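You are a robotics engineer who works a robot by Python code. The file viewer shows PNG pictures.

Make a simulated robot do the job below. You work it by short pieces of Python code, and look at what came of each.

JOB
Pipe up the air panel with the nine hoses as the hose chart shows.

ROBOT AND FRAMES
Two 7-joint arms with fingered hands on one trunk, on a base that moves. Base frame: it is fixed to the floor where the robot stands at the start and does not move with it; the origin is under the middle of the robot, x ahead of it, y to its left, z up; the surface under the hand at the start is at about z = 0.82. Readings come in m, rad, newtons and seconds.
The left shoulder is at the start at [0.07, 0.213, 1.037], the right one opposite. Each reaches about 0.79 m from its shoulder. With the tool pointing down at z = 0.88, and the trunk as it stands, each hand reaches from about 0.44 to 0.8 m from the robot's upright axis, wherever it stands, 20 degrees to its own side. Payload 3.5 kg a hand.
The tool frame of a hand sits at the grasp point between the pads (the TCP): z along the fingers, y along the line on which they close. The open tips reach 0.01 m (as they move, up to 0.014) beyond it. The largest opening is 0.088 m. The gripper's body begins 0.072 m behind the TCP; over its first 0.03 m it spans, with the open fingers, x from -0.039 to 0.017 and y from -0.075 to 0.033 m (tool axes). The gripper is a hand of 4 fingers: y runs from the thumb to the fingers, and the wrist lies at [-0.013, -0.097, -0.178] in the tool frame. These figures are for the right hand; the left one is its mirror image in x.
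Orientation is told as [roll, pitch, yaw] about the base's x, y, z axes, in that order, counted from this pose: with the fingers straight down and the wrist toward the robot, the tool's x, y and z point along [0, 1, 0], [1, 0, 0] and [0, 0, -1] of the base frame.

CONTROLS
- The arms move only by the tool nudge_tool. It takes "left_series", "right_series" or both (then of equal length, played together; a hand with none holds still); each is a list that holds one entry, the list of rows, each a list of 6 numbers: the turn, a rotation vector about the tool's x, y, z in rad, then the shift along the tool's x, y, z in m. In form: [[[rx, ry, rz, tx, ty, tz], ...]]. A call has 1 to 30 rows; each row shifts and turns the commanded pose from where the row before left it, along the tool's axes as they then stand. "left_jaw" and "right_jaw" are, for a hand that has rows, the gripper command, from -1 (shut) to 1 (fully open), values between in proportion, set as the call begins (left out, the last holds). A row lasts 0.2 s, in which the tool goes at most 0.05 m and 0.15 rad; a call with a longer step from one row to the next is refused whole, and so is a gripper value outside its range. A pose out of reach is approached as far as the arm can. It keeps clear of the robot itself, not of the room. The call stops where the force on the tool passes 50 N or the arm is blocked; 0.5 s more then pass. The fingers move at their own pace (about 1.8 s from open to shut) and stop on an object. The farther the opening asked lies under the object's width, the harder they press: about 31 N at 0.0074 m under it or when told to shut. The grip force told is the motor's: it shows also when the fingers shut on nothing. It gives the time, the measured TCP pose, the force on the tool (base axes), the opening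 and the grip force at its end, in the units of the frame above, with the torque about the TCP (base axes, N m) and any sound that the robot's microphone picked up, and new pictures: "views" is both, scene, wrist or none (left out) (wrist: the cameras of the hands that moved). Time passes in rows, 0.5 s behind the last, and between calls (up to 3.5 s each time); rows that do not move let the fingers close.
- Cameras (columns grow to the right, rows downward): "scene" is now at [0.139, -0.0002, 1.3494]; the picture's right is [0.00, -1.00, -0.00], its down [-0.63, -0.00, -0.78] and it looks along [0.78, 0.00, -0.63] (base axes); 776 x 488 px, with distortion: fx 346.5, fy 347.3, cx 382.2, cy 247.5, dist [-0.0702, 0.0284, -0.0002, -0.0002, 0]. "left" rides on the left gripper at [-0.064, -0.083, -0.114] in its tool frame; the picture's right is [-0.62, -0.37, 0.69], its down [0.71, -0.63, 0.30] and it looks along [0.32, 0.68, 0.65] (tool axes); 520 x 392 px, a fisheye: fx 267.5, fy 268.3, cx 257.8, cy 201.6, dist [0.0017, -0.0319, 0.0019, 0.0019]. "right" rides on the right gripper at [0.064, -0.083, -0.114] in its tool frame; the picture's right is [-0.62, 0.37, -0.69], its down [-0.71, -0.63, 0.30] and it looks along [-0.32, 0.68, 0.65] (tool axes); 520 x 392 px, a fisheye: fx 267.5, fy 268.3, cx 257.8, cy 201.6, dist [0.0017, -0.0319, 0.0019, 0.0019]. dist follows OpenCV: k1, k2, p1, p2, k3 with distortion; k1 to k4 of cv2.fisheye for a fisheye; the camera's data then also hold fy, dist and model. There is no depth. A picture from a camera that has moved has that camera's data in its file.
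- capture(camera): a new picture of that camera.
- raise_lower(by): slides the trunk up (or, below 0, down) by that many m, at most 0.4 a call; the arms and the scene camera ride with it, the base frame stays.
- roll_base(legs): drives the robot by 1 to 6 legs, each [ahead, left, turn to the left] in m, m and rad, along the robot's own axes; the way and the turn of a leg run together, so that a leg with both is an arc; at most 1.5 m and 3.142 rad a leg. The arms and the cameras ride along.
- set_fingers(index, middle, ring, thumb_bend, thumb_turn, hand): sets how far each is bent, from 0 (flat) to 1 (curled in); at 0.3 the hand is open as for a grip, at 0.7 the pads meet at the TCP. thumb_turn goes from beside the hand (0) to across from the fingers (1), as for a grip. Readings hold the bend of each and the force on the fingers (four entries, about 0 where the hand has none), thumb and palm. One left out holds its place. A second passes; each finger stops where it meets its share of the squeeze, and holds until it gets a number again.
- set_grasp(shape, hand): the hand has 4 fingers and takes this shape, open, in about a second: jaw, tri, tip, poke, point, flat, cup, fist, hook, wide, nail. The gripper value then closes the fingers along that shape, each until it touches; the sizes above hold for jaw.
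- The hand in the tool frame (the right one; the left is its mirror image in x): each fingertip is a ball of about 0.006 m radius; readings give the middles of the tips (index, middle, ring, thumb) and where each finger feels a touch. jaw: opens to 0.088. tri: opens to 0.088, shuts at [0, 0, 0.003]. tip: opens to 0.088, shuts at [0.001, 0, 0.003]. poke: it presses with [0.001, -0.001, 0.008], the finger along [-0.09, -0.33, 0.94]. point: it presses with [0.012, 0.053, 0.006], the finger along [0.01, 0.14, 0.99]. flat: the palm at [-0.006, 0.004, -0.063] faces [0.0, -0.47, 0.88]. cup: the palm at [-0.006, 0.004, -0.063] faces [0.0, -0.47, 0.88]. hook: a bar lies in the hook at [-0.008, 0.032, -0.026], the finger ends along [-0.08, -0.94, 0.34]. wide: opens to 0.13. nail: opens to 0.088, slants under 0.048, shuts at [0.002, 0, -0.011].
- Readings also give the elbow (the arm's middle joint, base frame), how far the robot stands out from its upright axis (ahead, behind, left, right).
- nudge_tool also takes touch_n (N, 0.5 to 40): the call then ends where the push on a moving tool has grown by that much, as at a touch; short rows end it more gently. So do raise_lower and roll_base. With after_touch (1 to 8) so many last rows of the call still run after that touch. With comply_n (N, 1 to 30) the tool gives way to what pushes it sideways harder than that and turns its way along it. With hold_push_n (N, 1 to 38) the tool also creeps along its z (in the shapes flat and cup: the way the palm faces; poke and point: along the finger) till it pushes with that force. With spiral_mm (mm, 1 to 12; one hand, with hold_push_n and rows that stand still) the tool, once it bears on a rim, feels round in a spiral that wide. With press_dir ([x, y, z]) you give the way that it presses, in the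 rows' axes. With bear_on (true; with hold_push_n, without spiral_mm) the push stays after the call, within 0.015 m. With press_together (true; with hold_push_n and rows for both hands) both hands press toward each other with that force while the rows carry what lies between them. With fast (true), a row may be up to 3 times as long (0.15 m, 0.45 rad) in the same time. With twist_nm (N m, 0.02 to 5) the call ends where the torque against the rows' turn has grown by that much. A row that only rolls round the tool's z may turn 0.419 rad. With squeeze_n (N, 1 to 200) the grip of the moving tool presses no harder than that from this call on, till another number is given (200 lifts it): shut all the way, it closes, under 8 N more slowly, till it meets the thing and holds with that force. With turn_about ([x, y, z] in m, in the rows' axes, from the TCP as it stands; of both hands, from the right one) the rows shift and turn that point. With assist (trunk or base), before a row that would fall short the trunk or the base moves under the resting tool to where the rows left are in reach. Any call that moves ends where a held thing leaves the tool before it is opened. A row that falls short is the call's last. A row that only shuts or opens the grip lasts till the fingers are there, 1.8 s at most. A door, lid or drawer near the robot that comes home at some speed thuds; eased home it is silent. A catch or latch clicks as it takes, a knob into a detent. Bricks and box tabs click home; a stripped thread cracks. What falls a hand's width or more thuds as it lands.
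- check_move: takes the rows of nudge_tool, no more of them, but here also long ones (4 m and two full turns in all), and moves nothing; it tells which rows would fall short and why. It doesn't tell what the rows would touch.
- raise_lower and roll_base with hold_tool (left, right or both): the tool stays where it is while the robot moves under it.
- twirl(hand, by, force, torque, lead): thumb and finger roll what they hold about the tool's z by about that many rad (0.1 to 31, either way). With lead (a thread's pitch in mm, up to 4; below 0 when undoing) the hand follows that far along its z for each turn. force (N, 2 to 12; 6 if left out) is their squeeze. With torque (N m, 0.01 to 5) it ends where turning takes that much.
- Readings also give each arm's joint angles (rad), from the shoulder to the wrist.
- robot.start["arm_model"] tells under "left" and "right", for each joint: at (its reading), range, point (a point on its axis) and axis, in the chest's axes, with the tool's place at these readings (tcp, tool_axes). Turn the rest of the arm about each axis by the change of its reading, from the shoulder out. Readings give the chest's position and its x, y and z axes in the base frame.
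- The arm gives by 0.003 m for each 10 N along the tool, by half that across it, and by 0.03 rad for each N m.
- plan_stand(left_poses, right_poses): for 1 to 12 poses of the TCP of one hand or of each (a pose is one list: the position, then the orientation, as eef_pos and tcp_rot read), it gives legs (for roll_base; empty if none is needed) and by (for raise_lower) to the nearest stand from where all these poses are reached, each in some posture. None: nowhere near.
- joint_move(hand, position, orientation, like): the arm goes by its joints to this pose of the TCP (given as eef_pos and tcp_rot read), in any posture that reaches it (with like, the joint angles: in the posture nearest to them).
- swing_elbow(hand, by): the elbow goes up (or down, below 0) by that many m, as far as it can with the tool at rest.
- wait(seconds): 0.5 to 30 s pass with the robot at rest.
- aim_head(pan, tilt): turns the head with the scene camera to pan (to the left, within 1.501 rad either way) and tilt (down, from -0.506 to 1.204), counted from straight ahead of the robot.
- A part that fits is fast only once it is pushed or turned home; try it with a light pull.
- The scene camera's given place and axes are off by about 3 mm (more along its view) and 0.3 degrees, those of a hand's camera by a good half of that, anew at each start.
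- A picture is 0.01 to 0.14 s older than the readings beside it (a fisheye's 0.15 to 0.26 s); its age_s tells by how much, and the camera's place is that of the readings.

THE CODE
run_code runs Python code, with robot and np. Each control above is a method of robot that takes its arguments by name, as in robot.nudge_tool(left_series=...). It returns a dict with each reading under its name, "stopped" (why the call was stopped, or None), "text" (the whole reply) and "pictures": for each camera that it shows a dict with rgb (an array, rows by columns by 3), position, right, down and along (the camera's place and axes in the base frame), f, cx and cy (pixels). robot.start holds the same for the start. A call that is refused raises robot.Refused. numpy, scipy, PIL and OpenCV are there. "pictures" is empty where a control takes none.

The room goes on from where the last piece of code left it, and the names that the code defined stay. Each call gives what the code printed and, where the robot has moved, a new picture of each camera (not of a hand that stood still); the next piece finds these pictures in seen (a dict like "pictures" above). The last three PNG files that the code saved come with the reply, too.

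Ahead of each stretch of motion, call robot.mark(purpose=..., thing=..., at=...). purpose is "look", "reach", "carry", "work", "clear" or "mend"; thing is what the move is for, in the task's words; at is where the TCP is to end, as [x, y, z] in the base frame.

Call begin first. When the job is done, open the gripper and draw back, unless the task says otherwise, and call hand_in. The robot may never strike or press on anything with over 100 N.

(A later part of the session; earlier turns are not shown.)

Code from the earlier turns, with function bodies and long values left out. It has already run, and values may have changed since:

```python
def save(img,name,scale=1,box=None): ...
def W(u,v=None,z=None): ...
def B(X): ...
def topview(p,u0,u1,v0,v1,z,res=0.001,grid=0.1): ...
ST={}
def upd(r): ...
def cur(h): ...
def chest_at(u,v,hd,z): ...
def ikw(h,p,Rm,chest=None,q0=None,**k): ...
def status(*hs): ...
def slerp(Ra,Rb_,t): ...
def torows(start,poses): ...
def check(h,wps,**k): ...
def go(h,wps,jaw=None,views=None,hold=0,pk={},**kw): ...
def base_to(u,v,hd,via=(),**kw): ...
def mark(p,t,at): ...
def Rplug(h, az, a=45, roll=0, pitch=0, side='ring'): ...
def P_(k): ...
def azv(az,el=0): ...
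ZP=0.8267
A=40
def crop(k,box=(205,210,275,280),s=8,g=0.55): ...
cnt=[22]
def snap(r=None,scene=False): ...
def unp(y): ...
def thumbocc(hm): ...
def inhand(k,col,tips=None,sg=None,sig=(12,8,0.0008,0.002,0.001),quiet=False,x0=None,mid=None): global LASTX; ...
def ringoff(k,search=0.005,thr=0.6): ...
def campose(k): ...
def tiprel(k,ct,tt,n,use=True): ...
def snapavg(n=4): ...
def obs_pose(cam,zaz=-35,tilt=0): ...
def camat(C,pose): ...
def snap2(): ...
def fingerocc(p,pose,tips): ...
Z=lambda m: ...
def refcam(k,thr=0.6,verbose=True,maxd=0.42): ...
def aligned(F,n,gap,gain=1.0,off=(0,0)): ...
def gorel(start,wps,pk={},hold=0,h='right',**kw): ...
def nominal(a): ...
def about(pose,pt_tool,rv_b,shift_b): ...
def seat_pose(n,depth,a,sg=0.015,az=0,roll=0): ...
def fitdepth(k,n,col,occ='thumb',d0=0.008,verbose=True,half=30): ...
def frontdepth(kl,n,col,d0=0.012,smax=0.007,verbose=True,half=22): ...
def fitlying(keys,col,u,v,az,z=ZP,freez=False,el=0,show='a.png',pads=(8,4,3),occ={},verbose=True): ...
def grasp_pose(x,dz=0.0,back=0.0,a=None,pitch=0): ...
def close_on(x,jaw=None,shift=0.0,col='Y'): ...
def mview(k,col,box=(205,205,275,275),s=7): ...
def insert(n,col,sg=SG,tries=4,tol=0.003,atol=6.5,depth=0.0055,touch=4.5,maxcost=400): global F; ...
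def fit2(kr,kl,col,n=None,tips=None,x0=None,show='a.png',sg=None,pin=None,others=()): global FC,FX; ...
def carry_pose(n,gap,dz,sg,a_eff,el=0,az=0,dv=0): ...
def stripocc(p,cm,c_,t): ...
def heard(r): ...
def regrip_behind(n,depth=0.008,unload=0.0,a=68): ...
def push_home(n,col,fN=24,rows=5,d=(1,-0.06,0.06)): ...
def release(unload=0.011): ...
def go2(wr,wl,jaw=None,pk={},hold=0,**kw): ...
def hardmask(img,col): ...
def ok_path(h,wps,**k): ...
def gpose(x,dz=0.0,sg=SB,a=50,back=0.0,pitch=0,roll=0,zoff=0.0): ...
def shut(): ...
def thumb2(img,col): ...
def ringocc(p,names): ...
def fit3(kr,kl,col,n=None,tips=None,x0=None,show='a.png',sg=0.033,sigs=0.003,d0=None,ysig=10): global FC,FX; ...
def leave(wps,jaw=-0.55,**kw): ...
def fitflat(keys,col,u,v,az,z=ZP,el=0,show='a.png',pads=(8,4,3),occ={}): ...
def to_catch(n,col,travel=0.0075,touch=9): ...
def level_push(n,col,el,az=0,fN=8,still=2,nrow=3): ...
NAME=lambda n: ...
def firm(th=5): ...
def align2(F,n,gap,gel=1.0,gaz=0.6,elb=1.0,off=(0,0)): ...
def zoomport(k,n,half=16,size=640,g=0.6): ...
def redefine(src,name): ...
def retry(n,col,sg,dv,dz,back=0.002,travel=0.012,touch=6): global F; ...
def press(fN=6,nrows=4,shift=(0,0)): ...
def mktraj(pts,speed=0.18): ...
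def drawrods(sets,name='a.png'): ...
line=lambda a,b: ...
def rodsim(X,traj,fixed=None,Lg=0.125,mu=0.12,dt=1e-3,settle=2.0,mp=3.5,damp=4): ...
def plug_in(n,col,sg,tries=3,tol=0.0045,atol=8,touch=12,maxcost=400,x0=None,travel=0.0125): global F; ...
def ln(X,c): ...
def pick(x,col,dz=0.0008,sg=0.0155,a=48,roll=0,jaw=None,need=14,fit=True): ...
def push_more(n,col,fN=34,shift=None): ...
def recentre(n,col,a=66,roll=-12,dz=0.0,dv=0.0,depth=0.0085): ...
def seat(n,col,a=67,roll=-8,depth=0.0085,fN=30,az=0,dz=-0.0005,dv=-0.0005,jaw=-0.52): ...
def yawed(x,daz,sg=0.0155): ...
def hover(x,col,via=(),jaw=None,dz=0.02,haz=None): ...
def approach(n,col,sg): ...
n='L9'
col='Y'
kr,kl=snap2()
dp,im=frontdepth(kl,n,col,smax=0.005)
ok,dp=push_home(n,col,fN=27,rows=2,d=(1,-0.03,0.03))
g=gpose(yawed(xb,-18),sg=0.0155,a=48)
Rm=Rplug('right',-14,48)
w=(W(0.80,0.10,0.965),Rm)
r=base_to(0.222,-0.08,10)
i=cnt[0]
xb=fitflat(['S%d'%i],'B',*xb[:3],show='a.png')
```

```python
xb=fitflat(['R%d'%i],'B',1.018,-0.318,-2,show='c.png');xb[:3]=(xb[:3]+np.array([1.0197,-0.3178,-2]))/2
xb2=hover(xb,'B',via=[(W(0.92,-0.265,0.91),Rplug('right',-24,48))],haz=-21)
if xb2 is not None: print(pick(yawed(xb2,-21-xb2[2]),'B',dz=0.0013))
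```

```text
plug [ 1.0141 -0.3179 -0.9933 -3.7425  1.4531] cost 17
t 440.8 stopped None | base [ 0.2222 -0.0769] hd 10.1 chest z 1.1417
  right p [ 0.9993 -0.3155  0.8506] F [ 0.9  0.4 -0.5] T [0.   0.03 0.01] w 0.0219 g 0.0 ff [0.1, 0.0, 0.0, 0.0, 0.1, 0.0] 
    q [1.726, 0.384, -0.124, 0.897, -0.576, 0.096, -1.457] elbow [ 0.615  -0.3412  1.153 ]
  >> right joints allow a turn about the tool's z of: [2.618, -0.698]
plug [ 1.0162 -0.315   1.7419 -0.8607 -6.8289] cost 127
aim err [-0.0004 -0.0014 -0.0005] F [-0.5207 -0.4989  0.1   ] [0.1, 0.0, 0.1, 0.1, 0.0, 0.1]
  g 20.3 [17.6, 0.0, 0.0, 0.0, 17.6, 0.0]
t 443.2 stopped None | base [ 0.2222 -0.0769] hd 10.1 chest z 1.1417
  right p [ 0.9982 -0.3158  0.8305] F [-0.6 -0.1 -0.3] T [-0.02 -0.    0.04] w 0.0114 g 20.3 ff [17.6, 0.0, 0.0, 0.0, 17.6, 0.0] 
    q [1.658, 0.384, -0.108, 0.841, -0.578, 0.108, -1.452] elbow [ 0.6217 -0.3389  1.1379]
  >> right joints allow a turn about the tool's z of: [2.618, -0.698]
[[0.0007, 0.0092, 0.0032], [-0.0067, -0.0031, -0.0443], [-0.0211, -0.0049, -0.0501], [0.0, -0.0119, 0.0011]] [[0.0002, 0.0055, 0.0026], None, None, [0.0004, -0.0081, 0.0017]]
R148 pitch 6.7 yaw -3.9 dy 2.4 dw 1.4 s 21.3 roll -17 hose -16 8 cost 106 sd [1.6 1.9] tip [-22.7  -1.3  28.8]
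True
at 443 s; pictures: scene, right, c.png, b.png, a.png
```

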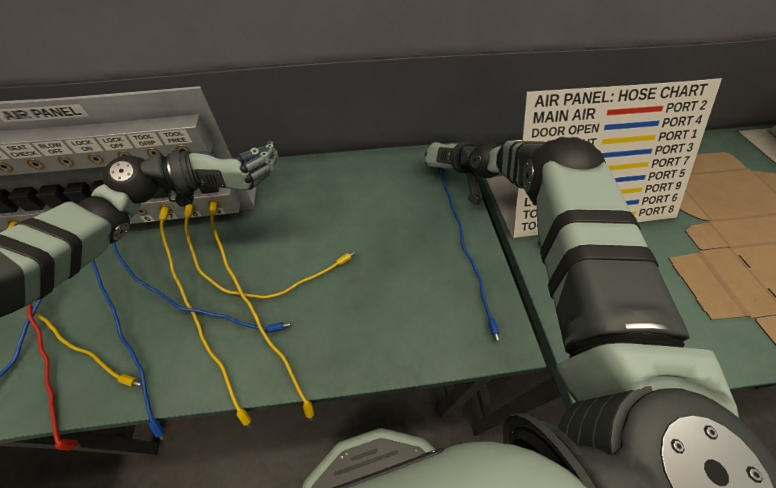

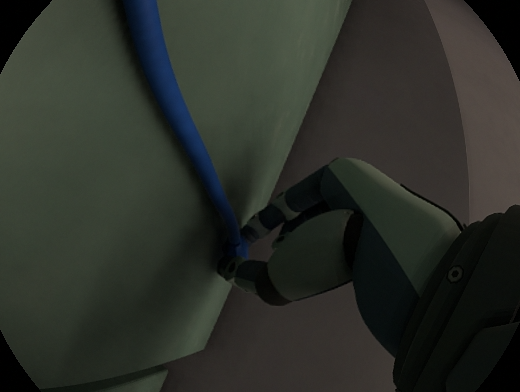

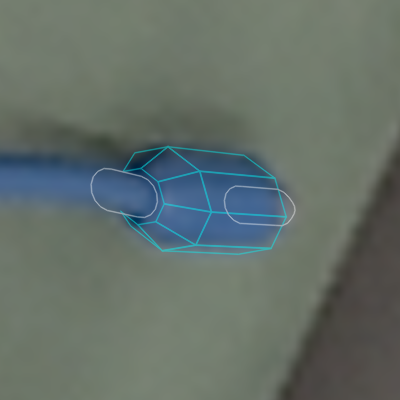

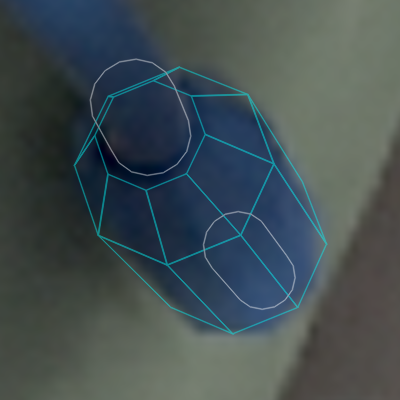

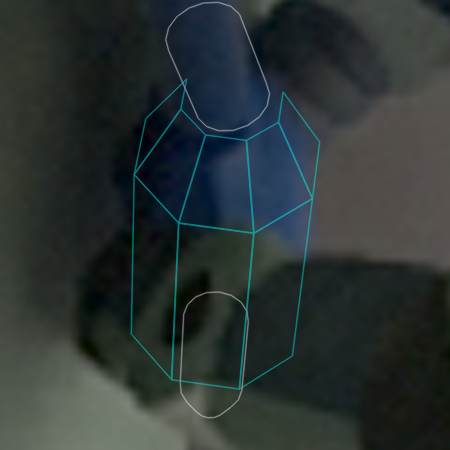

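```python
n='L6';col='B'
mark('carry','blue hose plug to port 6',carry_pose(n,0.007,0,0.016,46)[0])
s0=cur('right')
wps=[(s0[0]+W(-0.006,0.008,0.035),s0[1]),(W(0.93,-0.25,0.96),Rplug('right',-8,48,pitch=15)),(W(0.83,-0.16,1.0),Rplug('right',8,48,pitch=22)),(W(0.78,-0.10,1.0),Rplug('right',15,48,pitch=20))]
if ok_path('right',wps):
    r=go('right',wps,pk=dict(step=0.035,blend=0.06));status('right')
    if not r['stopped'] and firm():
        r=base_to(0.22,0.325,10);status('right')
        if not r['stopped'] and firm():
            kr,kl=snap2();ct,tt,im=inhand(kr,col,sg=0.018,sig=(15,1.0,0.0008,0.002,0.002));X0=list(LASTX)+[0,0]
            a_eff=float(np.clip(A+LASTX[0],36,52));sg=(0.018+LASTX[4])/2
            cp=carry_pose(n,0.009,0.0,sg,a_eff,dv=-0.0005)
            r=go('right',[(W(0.78,0.34,0.94),slerp(cur('right')[1],cp[1],0.7)),(cp[0]+W(-0.015,0,0.006),cp[1]),cp],pk=dict(step=0.028,blend=0.025),hold=2);status('right')
            kr,kl=snap2();YS=8;fit2(kr,kl,col,n,sg=sg,x0=X0,show='b.png');YS=0.5;F=fit2(kr,kl,col,n,sg=sg,x0=X0)
else: check('right',wps)
```

```text
t 447.0 stopped None | base [ 0.2222 -0.0769] hd 10.1 chest z 1.1422
  right p [ 0.7794 -0.0982  0.9972] F [-0.7 -0.   1.1] T [-0.02 -0.01  0.04] w 0.0112 g 20.0 ff [16.6, 0.0, 0.0, 0.0, 16.6, 0.0] 
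    q [2.316, 0.15, -0.206, 2.124, -1.183, 0.464, -2.531] elbow [ 0.5676 -0.2835  1.323 ]
  >> right joints allow a turn about the tool's z of: [2.618, -0.698]
t 450.1 stopped None | base [0.2221 0.326 ] hd 9.9 chest z 1.1427
  right p [0.7781 0.3022 0.9955] F [-0.2  0.2 -0.5] T [-0.01 -0.    0.02] w 0.0093 g 20.3 ff [17.9, 0.0, 0.0, 0.0, 17.9, 0.0] 
    q [2.316, 0.15, -0.206, 2.122, -1.183, 0.464, -2.531] elbow [0.5697 0.118  1.3184]
R149 pitch 2.0 yaw -1.6 dy 1.8 dw 1.5 s 16.4 roll 13 hose -10 5 cost 163 sd [0.8 0.9] tip [-20.7  -0.3  24. ]
t 451.9 stopped None | base [0.2221 0.3261] hd 9.9 chest z 1.1427
  right p [0.8263 0.3496 0.895 ] F [-0.6 -0.4  0. ] T [-0.02 -0.03  0.02] w 0.0093 g 19.7 ff [17.9, 0.1, 0.0, 0.0, 17.9, 0.0] 
    q [2.173, -0.112, -0.047, 1.744, -0.595, 0.391, -1.532] elbow [0.5795 0.2029 1.2874]
  >> right joints allow a turn about the tool's z of: [2.793, -0.873]
R150 pitch 3.8 yaw 2.5 dy -0.3 dw 0.9 s 14.5 gapL [-0.3  0.4] cost 100 | tip rel L6 [-10.4   2.    2.1] az 2.7 el -1.7
R150 pitch 4.4 yaw 0.4 dy -0.6 dw 0.9 s 14.5 gapL [-0.3  0.3] cost 103 | tip rel L6 [-10.4   0.6   1.7] az 0.6 el -2.3
at 452 s; pictures: scene, right, left, b.png, a.png
```

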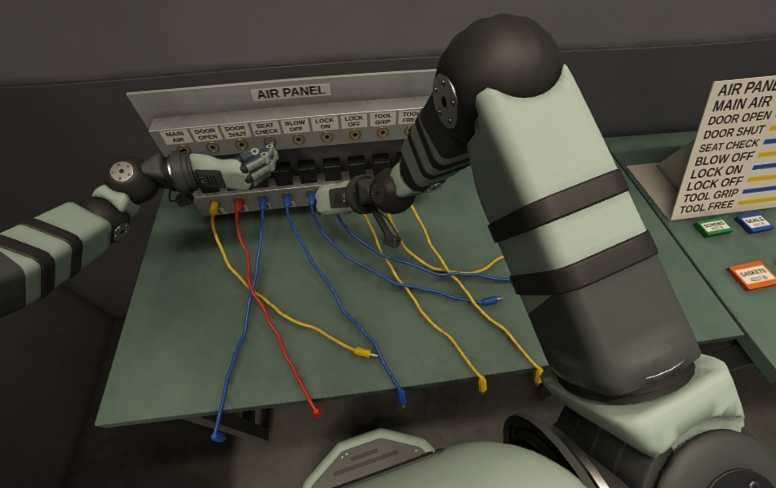

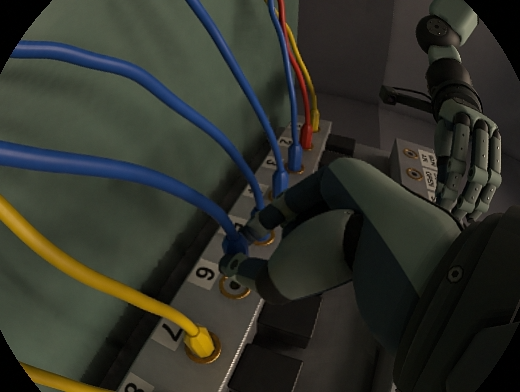

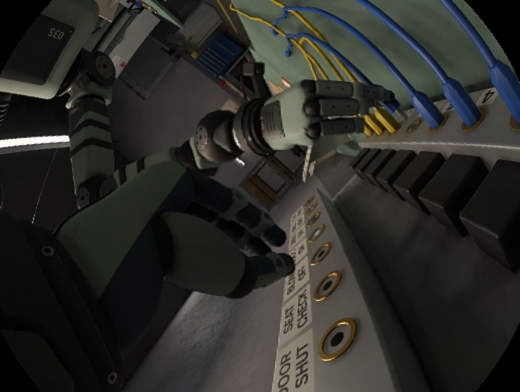

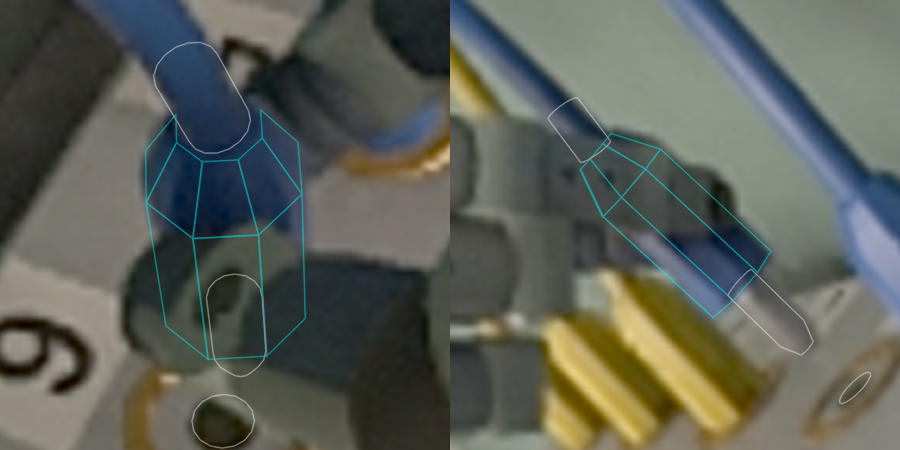

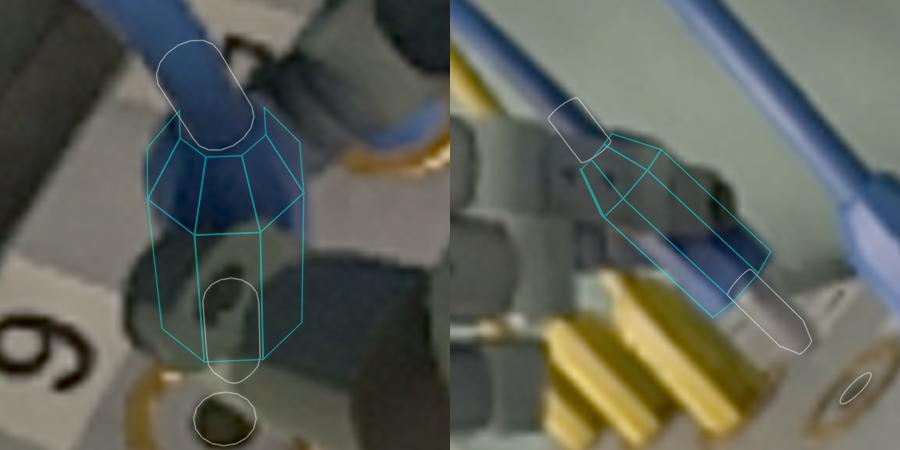

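```python
Y0=3
dp=plug_in(n,col,0.0148,x0=FX);print(dp);Y0=0
if dp and dp>0.0055: print(seat(n,col,roll=-12,a=66))
```

```text
R151 pitch 3.4 yaw 2.9 dy -0.1 dw 0.9 s 14.4 gapL [-0.2  0.4] cost 101 | tip rel L6 [-10.4   2.4   2.3] az 3.1 el -1.3
t 453.8 stopped None | base [0.2221 0.3261] hd 9.9 chest z 1.1417
  right p [0.8475 0.3482 0.893 ] F [-5.8 -2.  -0.1] T [0.02 0.01 0.  ] w 0.0093 g 19.7 ff [17.0, 0.1, 0.0, 0.1, 18.3, 0.0] 
    q [2.135, -0.112, -0.047, 1.658, -0.553, 0.365, -1.477] elbow [0.5799 0.2013 1.2766]
  >> right joints allow a turn about the tool's z of: [3.142, -1.222]
R152 pitch -0.5 yaw 1.8 dy 0.0 dw 0.9 s 13.9 gapL [-0.1  0.2] cost 116 | tip rel L6 [ 7.4 -0.8  0.9] az 0.2 el 2.9
L152 L6 depth 7.2 dz 0.6 cost 14
0.007150916598534836
regrip err [-0.0003 -0.0016 -0.0013] None
L153 L6 depth 7.3 dz 0.9 cost 11
w 0.0002 [0.3, 0.0, 0.0, 0.0, 0.5, 0.0] [None, None, None, [-0.0022, -0.0048, 0.0065]] err [-0.0011  0.     -0.0007] [-0.6082 -0.0067  0.4   ]
t 458.1 stopped None | base [0.2218 0.326 ] hd 9.9 chest z 1.1438
  right p [0.8287 0.3496 0.8884] F [-27.1  -1.8   1.8] T [-0.    0.07 -0.09] w 0.0002 g 5.1 ff [7.2, 0.0, 0.0, 0.1, 11.6, 0.0] 
    q [2.089, -0.183, 0.03, 1.815, -0.403, 0.792, -1.84] elbow [0.5816 0.2232 1.2627]
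  >> right joints allow a turn about the tool's z of: [5.236, -0.349]
[ 0.0038  0.0006 -0.0003] [[0.0017, 0.0063, 0.0044], [-0.0082, -0.0029, -0.0417], [-0.0211, -0.0052, -0.0491], [0.0017, -0.0094, 0.003]]
L154 L6 depth 8.5 dz -0.1 cost 14
False
at 458 s; pictures: scene, right, left, a.png, c.png, b.png
```

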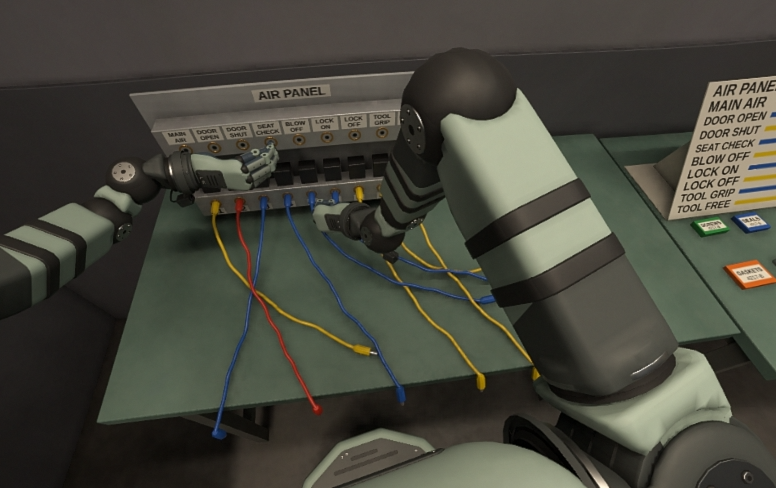

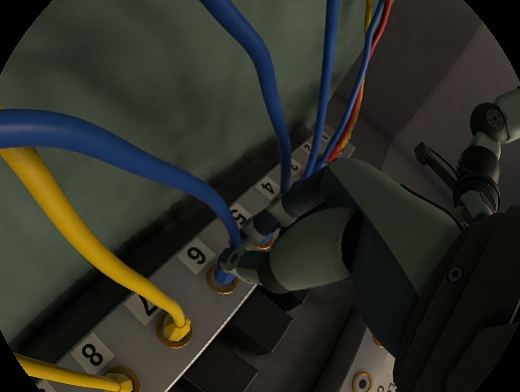

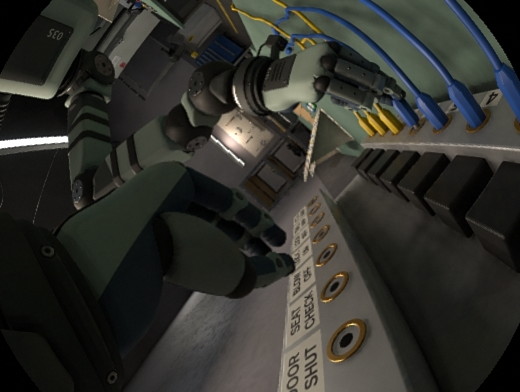

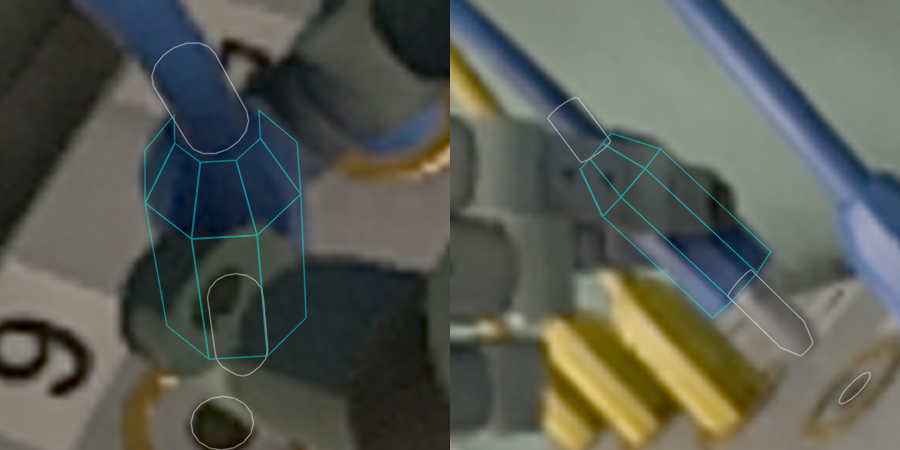

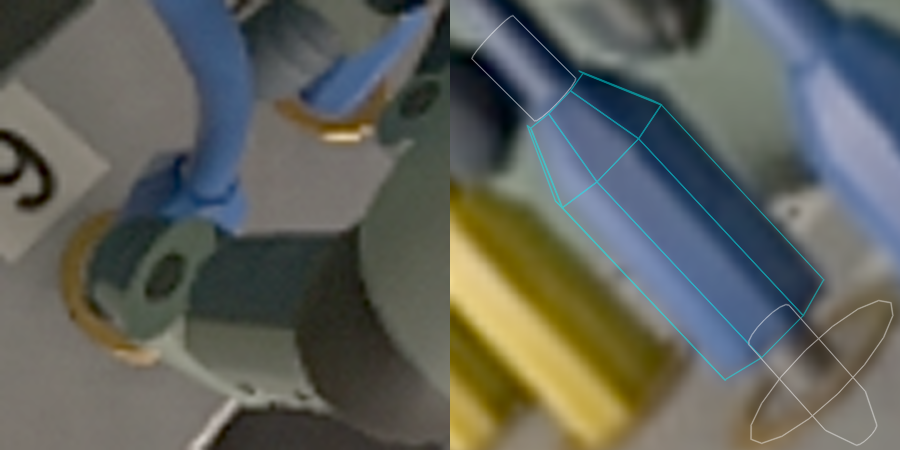

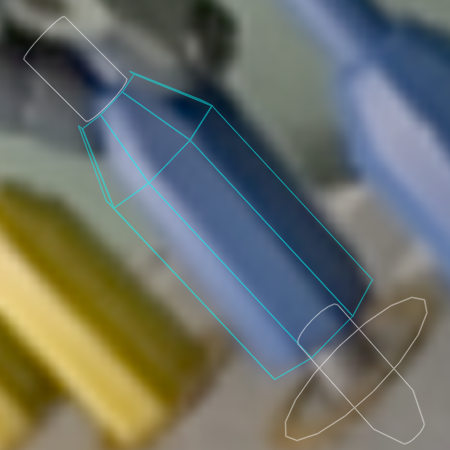

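```python
print(push_more(n,col,fN=36,shift=(-0.0012,0.001)))
```

```text
t 459.4 stopped None | base [0.2221 0.3261] hd 9.9 chest z 1.1438
  right p [0.8362 0.3494 0.8907] F [-30.7  -1.7   6.6] T [-0.02  0.07 -0.11] w 0.0002 g 5.2 ff [13.3, 0.1, 0.0, 0.1, 17.6, 0.1] 
    q [2.087, -0.178, 0.023, 1.791, -0.407, 0.771, -1.834] elbow [0.5808 0.2271 1.2627]
  >> right joints allow a turn about the tool's z of: [5.236, -0.349]
  >> heard: snap
[ 0.0075 -0.0002  0.0023]
L155 L6 depth 12.9 dz 0.9 cost 13
True
at 460 s; pictures: scene, right, b.png
```

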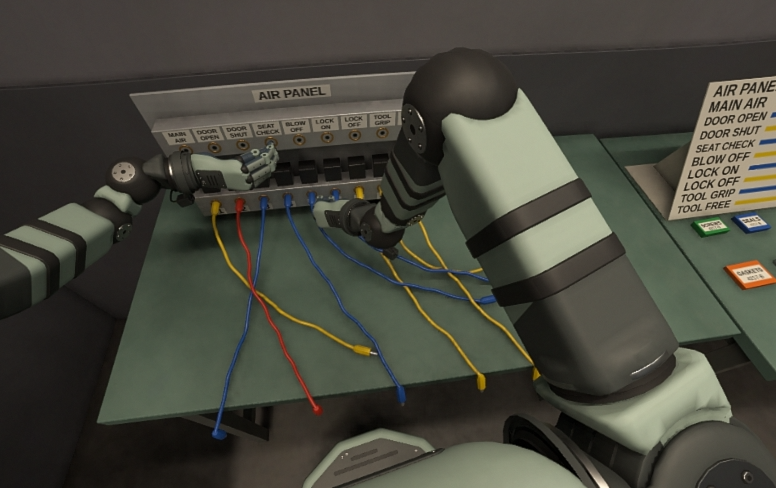

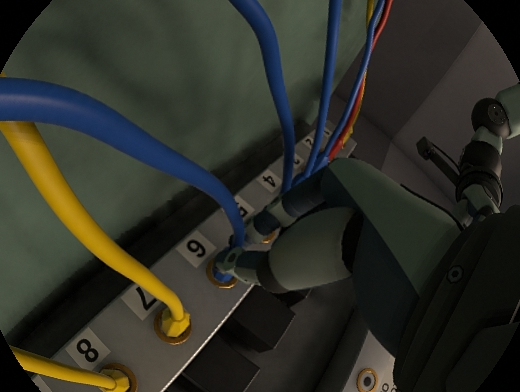

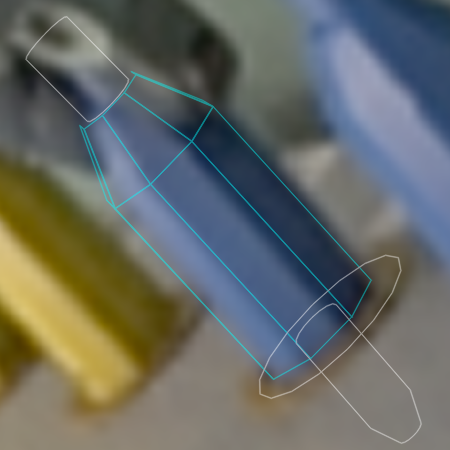

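```python
Rm=Rplug('right',-35,48)
w=(W(0.75,0.27,0.95),Rm)
mark('clear','let go of the blue hose at port 6',w[0])
r=leave([(W(0.795,0.34,0.945),Rplug('right',-5,58,roll=-6)),w],jaw=-0.52,squeeze_n=20);status('right')
mark('reach','free end of the blue hose from port 6',W(0.66,-0.03,0.83))
r=upd(robot.raise_lower(by=0.128));status()
r=base_to(0.22,0.222,10);status('right','left')
k=snap(r,scene=True);i=cnt[0]
save(topview(P_('S%d'%i),0.40,1.0,-0.3,0.7,0.826),'c.png')
```

```text
t 462.3 stopped None | base [0.2221 0.3261] hd 9.9 chest z 1.1439
  right p [0.7492 0.2675 0.9489] F [-0.4  0.1 -0.5] T [-0.01  0.02  0.03] w 0.0212 g 0.0 ff [0.0, 0.1, 0.0, 0.0, 0.0, 0.0] 
    q [2.464, -0.197, 0.384, 2.276, 0.578, 0.759, -0.52] elbow [0.5133 0.2294 1.3511]
  >> right joints allow a turn about the tool's z of: [0.0, -1.571]
t 464.4 stopped None | base [0.2221 0.3261] hd 9.9 chest z 1.2696
t 466.1 stopped None | base [0.2223 0.2183] hd 10.1 chest z 1.2721
  right p [0.7477 0.1618 1.0768] F [-0.5  0.7  0.3] T [ 0.03  0.02 -0.04] w 0.0212 g 0.1 ff [0.0, 0.0, 0.0, 0.0, 0.0, 0.0] 
    q [2.464, -0.185, 0.393, 2.278, 0.588, 0.759, -0.525] elbow [0.5148 0.1224 1.4788]
  left p [0.8274 0.3414 1.1644] F [ 0.2 -0.1 -0.2] T [-0.01  0.02 -0.01] w 0.0027 g 0.1 ff [0.1, 0.0, 0.1, 0.0, 0.0, 0.1] 
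    q [1.653, 0.482, 0.899, 1.084, -0.826, -0.853, -2.707] elbow [0.5013 0.6052 1.2803]
at 466 s; pictures: scene, right, left, c.png
```

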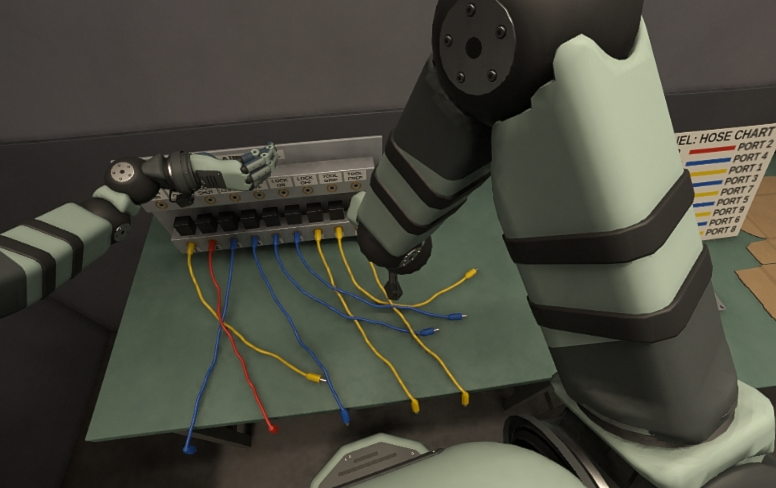

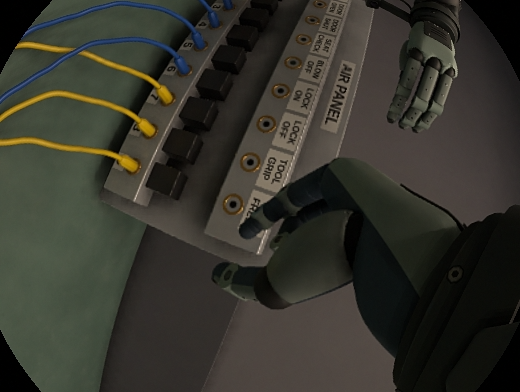

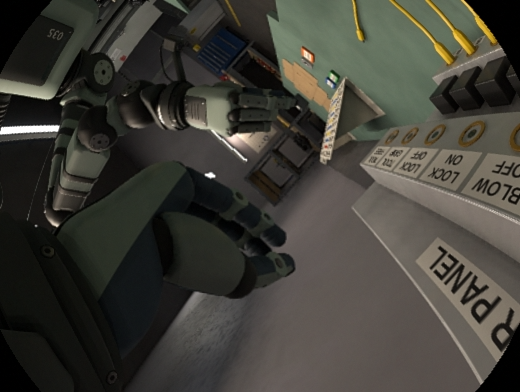

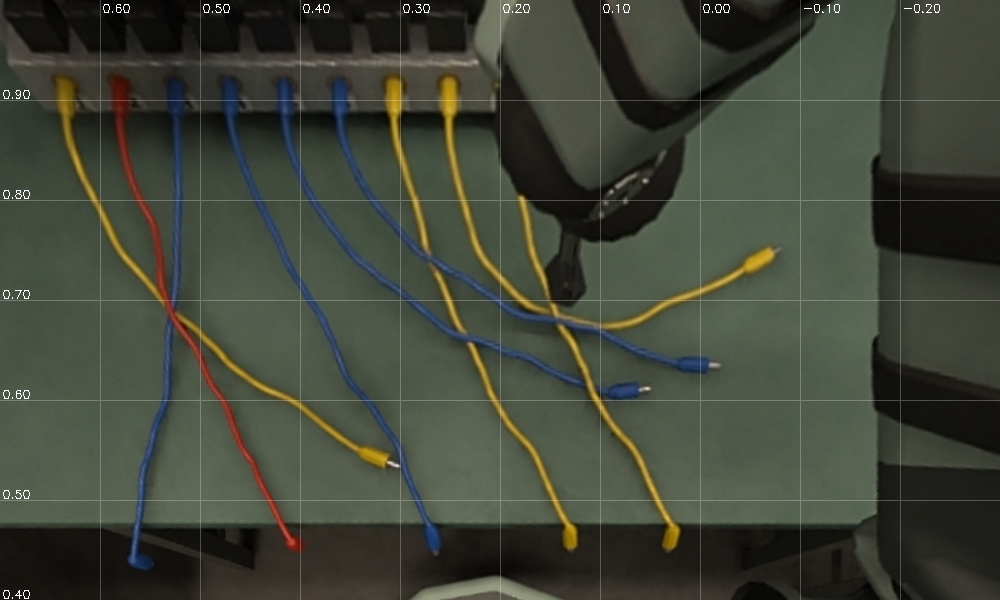

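```python
xb=fitflat(['S%d'%i],'B',0.635,-0.008,-93)
h=gpose(xb,dz=0.02,sg=0.0155,a=48);g=gpose(xb,sg=0.0155,a=48)
wps=[(W(0.68,0.05,0.95),Rplug('right',-75,48)),h,g]
check('right',wps,blend=0.04)
for u0,v0,hd in((0.222,0.218,10),(0.15,0.218,10),(0.10,0.218,10),(0.2,0.3,10),(0.15,0.3,10)):
    q,e,el=ikw('right',*g,chest=chest_at(u0+0.004,v0,hd,1.272));print(u0,v0,np.round(q,2),np.round(e,4),el)
```

```text
plug [  0.635   -0.0057 -93.3847  -9.1107  -4.4206] cost 11
check right 11 every row is in reach
right fingertips at the last pose, as now bent (base frame): [[0.644, -0.104, 0.826], [0.629, -0.074, 0.861], [0.626, -0.077, 0.876], [0.61, -0.095, 0.828]]
0.222 0.218 [ 1.42 -0.28  0.26  1.71  1.37  0.34  0.62] 0.0001 [0.5834 0.1559 1.2021]
0.15 0.218 [ 1.46 -0.24  0.2   1.49  1.21  0.3   0.33] 0.0001 [0.5211 0.1422 1.2138]
0.1 0.218 [ 1.45 -0.24  0.11  1.3   1.08  0.2   0.17] 0.0 [0.4708 0.1417 1.2111]
0.2 0.3 [ 1.44 -0.16  0.06  1.77  1.18  0.48  0.58] 0.0 [0.5794 0.2008 1.2078]
0.15 0.3 [ 1.48 -0.14  0.03  1.61  1.05  0.42  0.38] 0.0 [0.5345 0.1929 1.2187]
at 466 s; pictures: scene, a.png
```

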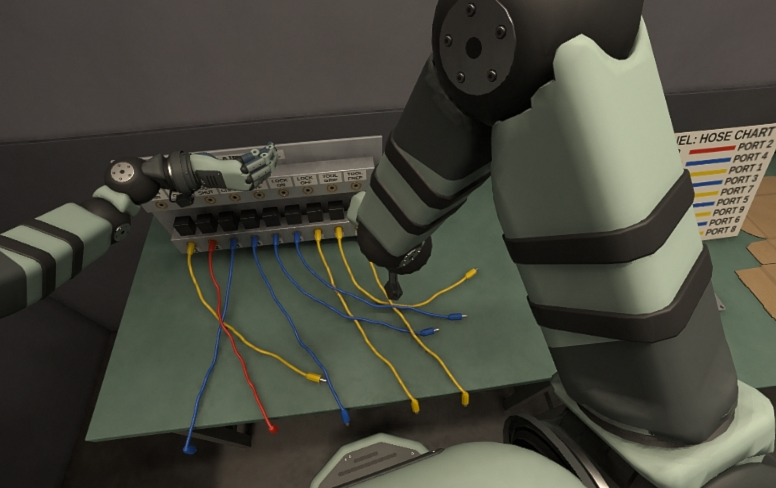

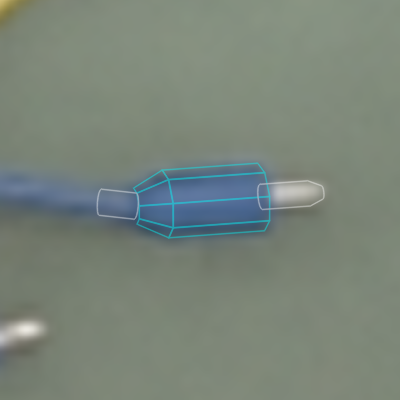

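```python
xb[2]=-92
xb2=hover(xb,'B',via=[(W(0.68,0.05,0.95),Rplug('right',-75,48))])
if xb2 is not None: print(pick(xb2,'B',dz=0.0013))
```

```text
t 468.6 stopped None | base [0.2224 0.2184] hd 10.1 chest z 1.2716
  right p [0.6358 0.0131 0.8523] F [-1.1 -0.6  0.5] T [ 0.03 -0.01  0.04] w 0.0212 g 0.1 ff [0.1, 0.0, 0.0, 0.0, 0.0, 0.0] 
    q [1.503, -0.346, 0.22, 1.833, 1.323, 0.305, 0.689] elbow [0.5778 0.1733 1.225 ]
  >> right joints allow a turn about the tool's z of: [0.349, -3.316]
plug [  0.6344  -0.0038 -90.908   -7.8577 -13.9055] cost 65
aim err [-0.0017  0.0021 -0.0019] F [-0.1118  1.199   1.1   ] [0.7, 0.0, 0.1, 0.0, 1.0, 0.1]
  g 3.9 [3.4, 0.0, 0.1, 0.1, 1.2, 0.1]
  g 20.1 [22.9, 0.0, 0.0, 0.0, 18.9, 0.0]
t 471.5 stopped None | base [0.2224 0.2184] hd 10.1 chest z 1.2715
  right p [0.6339 0.0156 0.8282] F [ 0.9 -0.5  4.1] T [-0.02 -0.02 -0.01] w 0.0053 g 20.1 ff [22.9, 0.0, 0.0, 0.0, 18.9, 0.0] 
    q [1.429, -0.354, 0.188, 1.751, 1.312, 0.319, 0.668] elbow [0.5711 0.1749 1.2056]
  >> right joints allow a turn about the tool's z of: [0.175, -3.491]
[[0.0008, 0.0095, 0.0039], [-0.0078, -0.0029, -0.0437], [-0.021, -0.0067, -0.0499], [-0.0036, -0.0101, 0.0021]] [[0.0007, 0.0063, 0.0056], None, None, [-0.0015, -0.0073, 0.0016]]
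R158 pitch 4.4 yaw 3.0 dy 0.8 dw 0.9 s 19.2 roll -13 hose 10 -24 cost 80 sd [0.9 1.8] tip [-24.4   2.2  26.8]
True
at 472 s; pictures: scene, right, b.png, a.png
```

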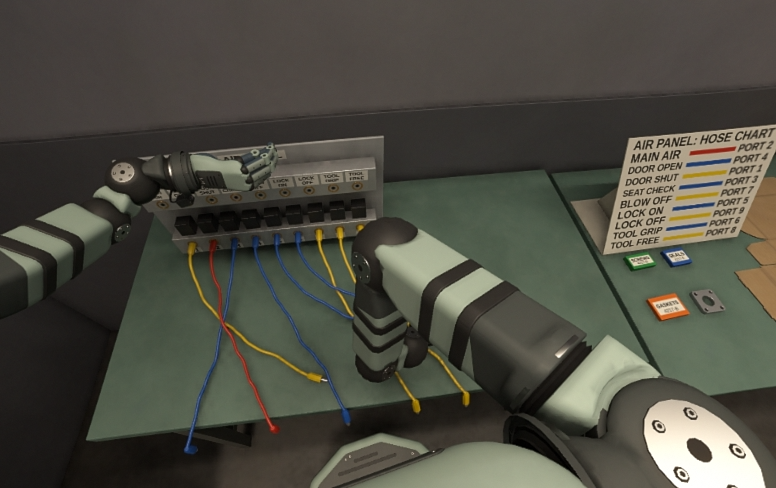

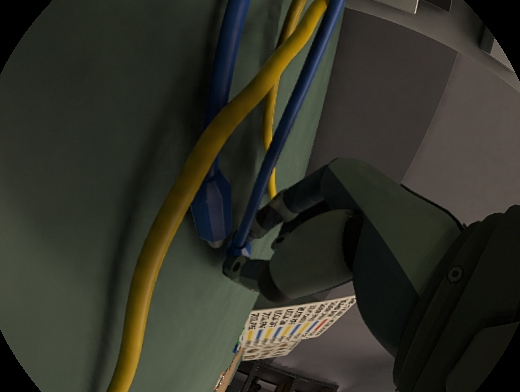

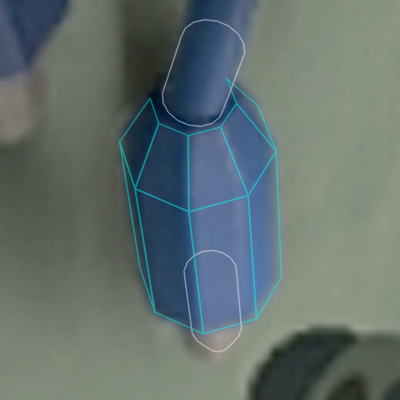

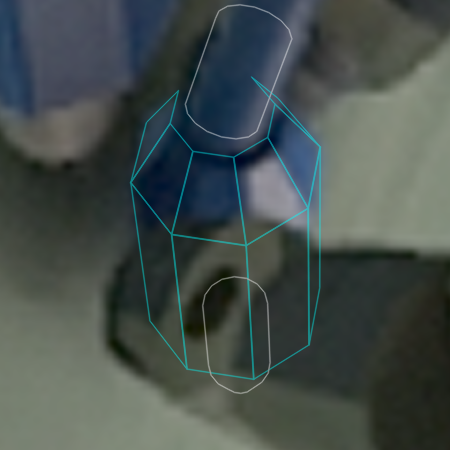

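```python
n='U8';col='B'
mark('carry','blue hose from port 6 to TOOL GRIP',carry_pose(n,0.007,0,0.017,46)[0])
s0=cur('right')
r=go('right',[(s0[0]+W(0.003,0.002,0.025),s0[1])],pk=dict(step=0.012));status('right');print(ST['right_fingertips'],ST['right_touch'])
k=snap();ct,tt,im=inhand(k,col,sg=0.018,sig=(12,3,0.0008,0.002,0.002));save(im,'a.png')
wpsU=[(W(0.66,0.03,0.93),Rplug('right',-72,48,pitch=10)),(W(0.72,0.14,1.02),Rplug('right',-28,48,pitch=10)),(W(0.785,0.225,1.05),Rplug('right',-3,46,pitch=3,roll=-8))]
check('right',wpsU,step=0.03,astep=0.11,blend=0.06)
```

```text
t 472.6 stopped None | base [0.2224 0.2185] hd 10.1 chest z 1.2716
  right p [0.6371 0.0182 0.8539] F [ 0.5  0.3 -0.9] T [-0.03 -0.01  0.  ] w 0.0055 g 9.2 ff [8.8, 0.1, 0.0, 0.0, 8.9, 0.1] 
    q [1.518, -0.351, 0.225, 1.845, 1.314, 0.307, 0.682] elbow [0.5779 0.1749 1.2304]
  >> right joints allow a turn about the tool's z of: [0.349, -3.316]
[[0.0008, 0.0095, 0.0039], [-0.0073, -0.0017, -0.0484], [-0.0212, -0.0043, -0.0552], [0.0026, -0.0102, 0.0027]] [[0.001, 0.0065, 0.0036], None, None, [0.0017, -0.0072, 0.0029]]
R159 pitch 14.8 yaw 1.0 dy 1.3 dw -0.1 s 20.9 roll 4 hose 5 18 cost 33 sd [1.2 1.8] tip [-18.5   1.5  31.8]
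check right 17 right hand would fall short: row 4, 5, 6, 7, 8, 9 (row 4: joint 2, 5 at its end (1 is at the shoulder); short by 0.01 m and 0.052 rad; another posture of the arm reaches the last pose; with assist the robot looks for a place from which the rows are in reach)
right fingertips at the last pose, as now bent (base frame): [[0.815, 0.09, 1.045], [0.78, 0.093, 1.087], [0.784, 0.092, 1.102], [0.808, 0.071, 1.047]]
at 473 s; pictures: scene, right, a.png
```

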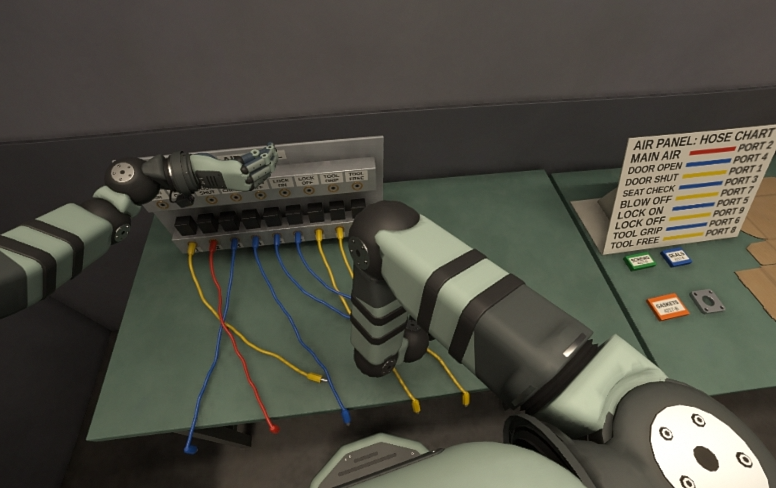

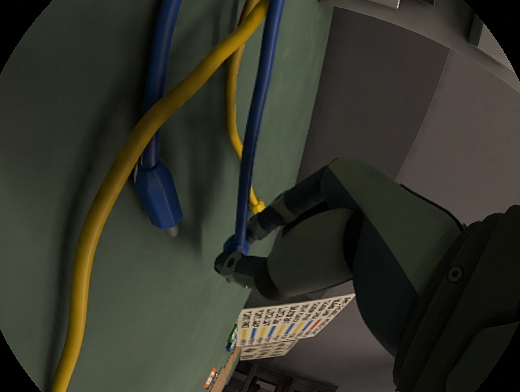

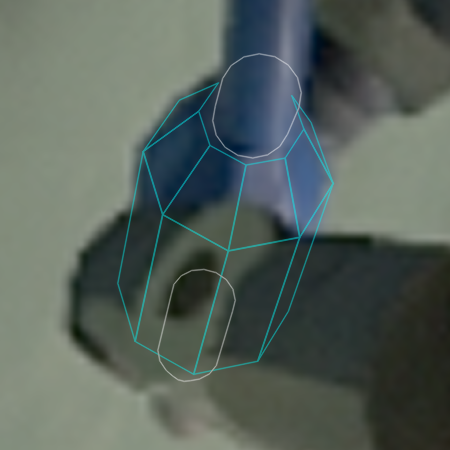

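```python
def closeup(gp,need=14):
    s1=cur('right');e=B(s1[0]-gp[0]);ff=ST['right_finger forces'];touch=max(ff[0],ff[4])>0.3
    up=max(-e[2],0)+(0.0008 if touch else 0)
    print('aim err',e,'F',B(ST['right_contact_force']),ff,'up',round(up,4))
    if touch: r=gorel(s1,[(s1[0]+W(0,0,up),s1[1])],pk=dict(n=1,ease=False));up=0;s1=cur('right')
    r=upd(robot.nudge_tool(right_series=[torows(s1,[(s1[0]+W(0,0,up),s1[1])])+[[0.]*6] if up>0.0007 else [[0.]*6]],right_jaw=-1,squeeze_n=20))
    for i in range(3):
        print('  g',ST['right_grip_force'],ST['right_finger forces'])
        if firm(need): break
        r=upd(robot.nudge_tool(right_series=[[[0.]*6]]))
    status('right');print(ST['right_fingertips'],ST['right_touch'])
def pick(x,col,dz=0.0016,sg=0.0155,a=48,roll=0,jaw=None,need=14,fit=True):
    gp=gpose(x,sg=sg,a=a,zoff=0.0006+dz,roll=roll)
    r=go('right',[gp],pk=dict(step=0.009),jaw=jaw,hold=1)
    closeup(gp,need);k=snap()
    if fit: ct,tt,im=inhand(k,col,sg=sg+0.001,sig=(12,3,0.0008,0.002,0.002));save(im,'a.png')
    return firm(need-2)
s0=cur('right');p1=s0[0].copy();p1[2]=0.8308
mark('mend','blue hose from port 6: grip the plug anew',p1)
r=go('right',[(p1,s0[1])],pk=dict(step=0.012));
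s1=cur('right');g=(s1[0]+W(azv(-91)*0.004),s1[1]);g[0][2]=0.8310
r=upd(robot.nudge_tool(right_series=[[[0.]*6]+torows(s1,[g])+[[0.]*6]],right_jaw=-0.55));status('right')
k=snap();save(crop(k,(190,200,290,300),5),'b.png')
closeup(g);k=snap();ct,tt,im=inhand(k,col,sg=0.017,sig=(12,3,0.0008,0.002,0.002));save(im,'a.png')
```

```text
t 475.9 stopped None | base [0.2224 0.2184] hd 10.1 chest z 1.2716
  right p [0.6365 0.014  0.8322] F [ 0.1  0.5 -0.7] T [-0.02 -0.03 -0.01] w 0.0191 g 0.0 ff [0.0, 0.0, 0.0, 0.0, 0.1, 0.1] 
    q [1.445, -0.347, 0.185, 1.765, 1.299, 0.325, 0.663] elbow [0.5733 0.1726 1.2092]
  >> right joints allow a turn about the tool's z of: [0.349, -3.491]
aim err [0.0006 0.0003 0.0012] F [ 0.1093  0.5273 -0.7   ] [0.0, 0.0, 0.0, 0.0, 0.1, 0.1] up 0
  g 20.5 [18.7, 0.0, 0.0, 0.0, 18.8, 0.0]
t 477.2 stopped None | base [0.2224 0.2184] hd 10.1 chest z 1.2716
  right p [0.6364 0.014  0.832 ] F [0.5 0.2 0.2] T [-0.   -0.03  0.04] w 0.0086 g 20.5 ff [18.7, 0.0, 0.0, 0.0, 18.8, 0.0] 
    q [1.445, -0.349, 0.185, 1.765, 1.299, 0.325, 0.663] elbow [0.5733 0.1726 1.2092]
  >> right joints allow a turn about the tool's z of: [0.349, -3.491]
[[0.001, 0.0097, 0.0024], [-0.0066, -0.0026, -0.0445], [-0.0212, -0.0057, -0.0502], [0.0, -0.0096, 0.0025]] [[0.0013, 0.0067, 0.003], None, None, [-0.0004, -0.0059, 0.002]]
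R161 pitch 16.9 yaw 4.0 dy 1.9 dw 0.4 s 14.5 roll -7 hose -35 50 cost 449 sd [0.8 1.8] tip [-14.7   3.9  26.5]
at 477 s; pictures: scene, right, b.png, a.png
```

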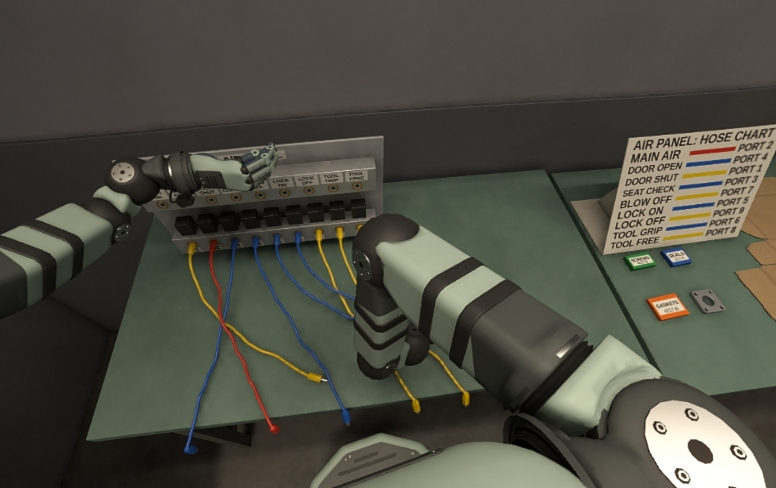

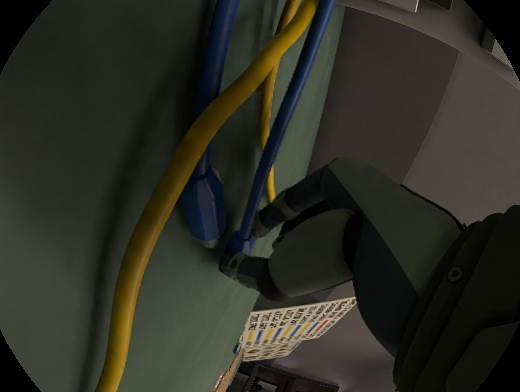

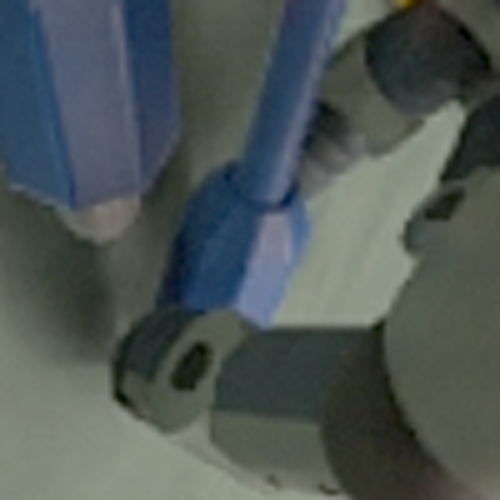

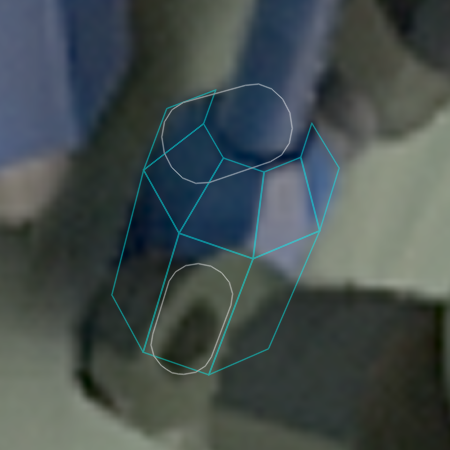

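```python
s0=cur('right');up=(s0[0]+W(0.004,0,0.022),s0[1])
endp=(W(0.785,0.228,1.05),Rplug('right',-3,48,pitch=3,roll=-8))
c1=[up,(W(0.68,0.01,0.91),Rplug('right',-62,48,pitch=5)),(W(0.75,0.10,1.0),Rplug('right',-22,48,pitch=5)),endp]
c2=[up,(W(0.70,0.01,0.90),Rplug('right',-55,48,pitch=0,roll=8)),(W(0.76,0.10,1.0),Rplug('right',-15,48,pitch=0)),endp]
for c in(c1,c2): check('right',c,step=0.03,astep=0.11,blend=0.06)
```

```text
check right 19 right hand would fall short: row 11 (row 11: the arm would meet the robot's body; short by 0.004 m and 0.017 rad; another posture of the arm reaches the last pose; with assist the robot looks for a place from which the rows are in reach)
right fingertips at the last pose, as now bent (base frame): [[0.815, 0.095, 1.045], [0.782, 0.094, 1.083], [0.786, 0.092, 1.097], [0.81, 0.076, 1.05]]
check right 20 right hand would fall short: row 9, 12 (row 9: joint 2, 5 at its end (1 is at the shoulder); short by 0.009 m and 0.052 rad; another posture of the arm reaches the last pose; with assist the robot looks for a place from which the rows are in reach)
right fingertips at the last pose, as now bent (base frame): [[0.815, 0.094, 1.045], [0.782, 0.094, 1.082], [0.786, 0.092, 1.097], [0.81, 0.075, 1.049]]
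at 477 s; pictures: scene
```

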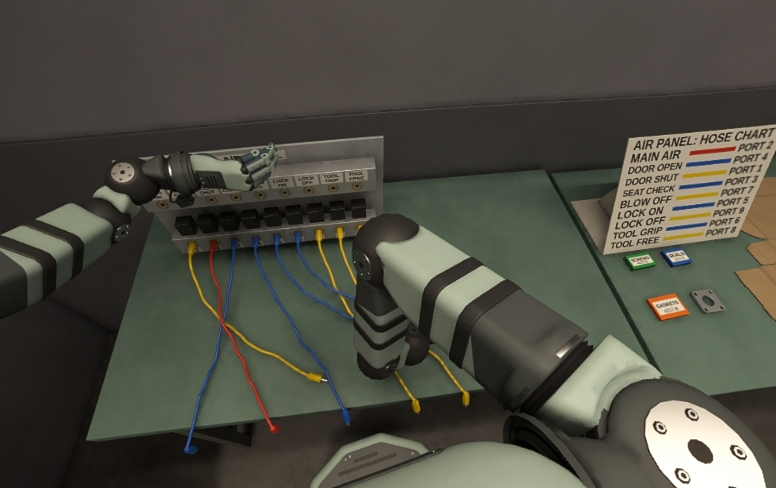

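```python
c3=[up,(W(0.69,0.0,0.91),Rplug('right',-62,48,pitch=5)),(W(0.76,0.06,0.99),Rplug('right',-20,48,pitch=5)),(W(0.785,0.17,1.04),Rplug('right',3,48,pitch=5)),endp]
c4=[up,(W(0.69,0.0,0.90),Rplug('right',-65,48,pitch=0)),(W(0.77,0.05,0.98),Rplug('right',-25,48,pitch=0)),(W(0.79,0.16,1.04),Rplug('right',3,48,pitch=3)),endp]
for c in(c3,c4): check('right',c,step=0.03,astep=0.11,blend=0.06)
print(ok_path('right',c3+[carry_pose(n,0.007,0,0.017,48),seat_pose(n,0.014,66,sg=0.034,roll=-10)]))
```

```text
check right 20 right hand would fall short: row 11 (row 11: joint 2 at its end (1 is at the shoulder); short by 0.009 m and 0.052 rad; another posture of the arm reaches the last pose; with assist the robot looks for a place from which the rows are in reach)
right fingertips at the last pose, as now bent (base frame): [[0.815, 0.095, 1.045], [0.783, 0.094, 1.083], [0.786, 0.092, 1.098], [0.811, 0.075, 1.05]]
check right 20 right hand would fall short: row 10 (row 10: the arm would meet the robot's body; short by 0.01 m and 0.052 rad; another posture of the arm reaches the last pose; with assist the robot looks for a place from which the rows are in reach)
right fingertips at the last pose, as now bent (base frame): [[0.816, 0.094, 1.046], [0.783, 0.094, 1.083], [0.787, 0.092, 1.098], [0.811, 0.075, 1.05]]
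False
at 477 s; pictures: scene
```

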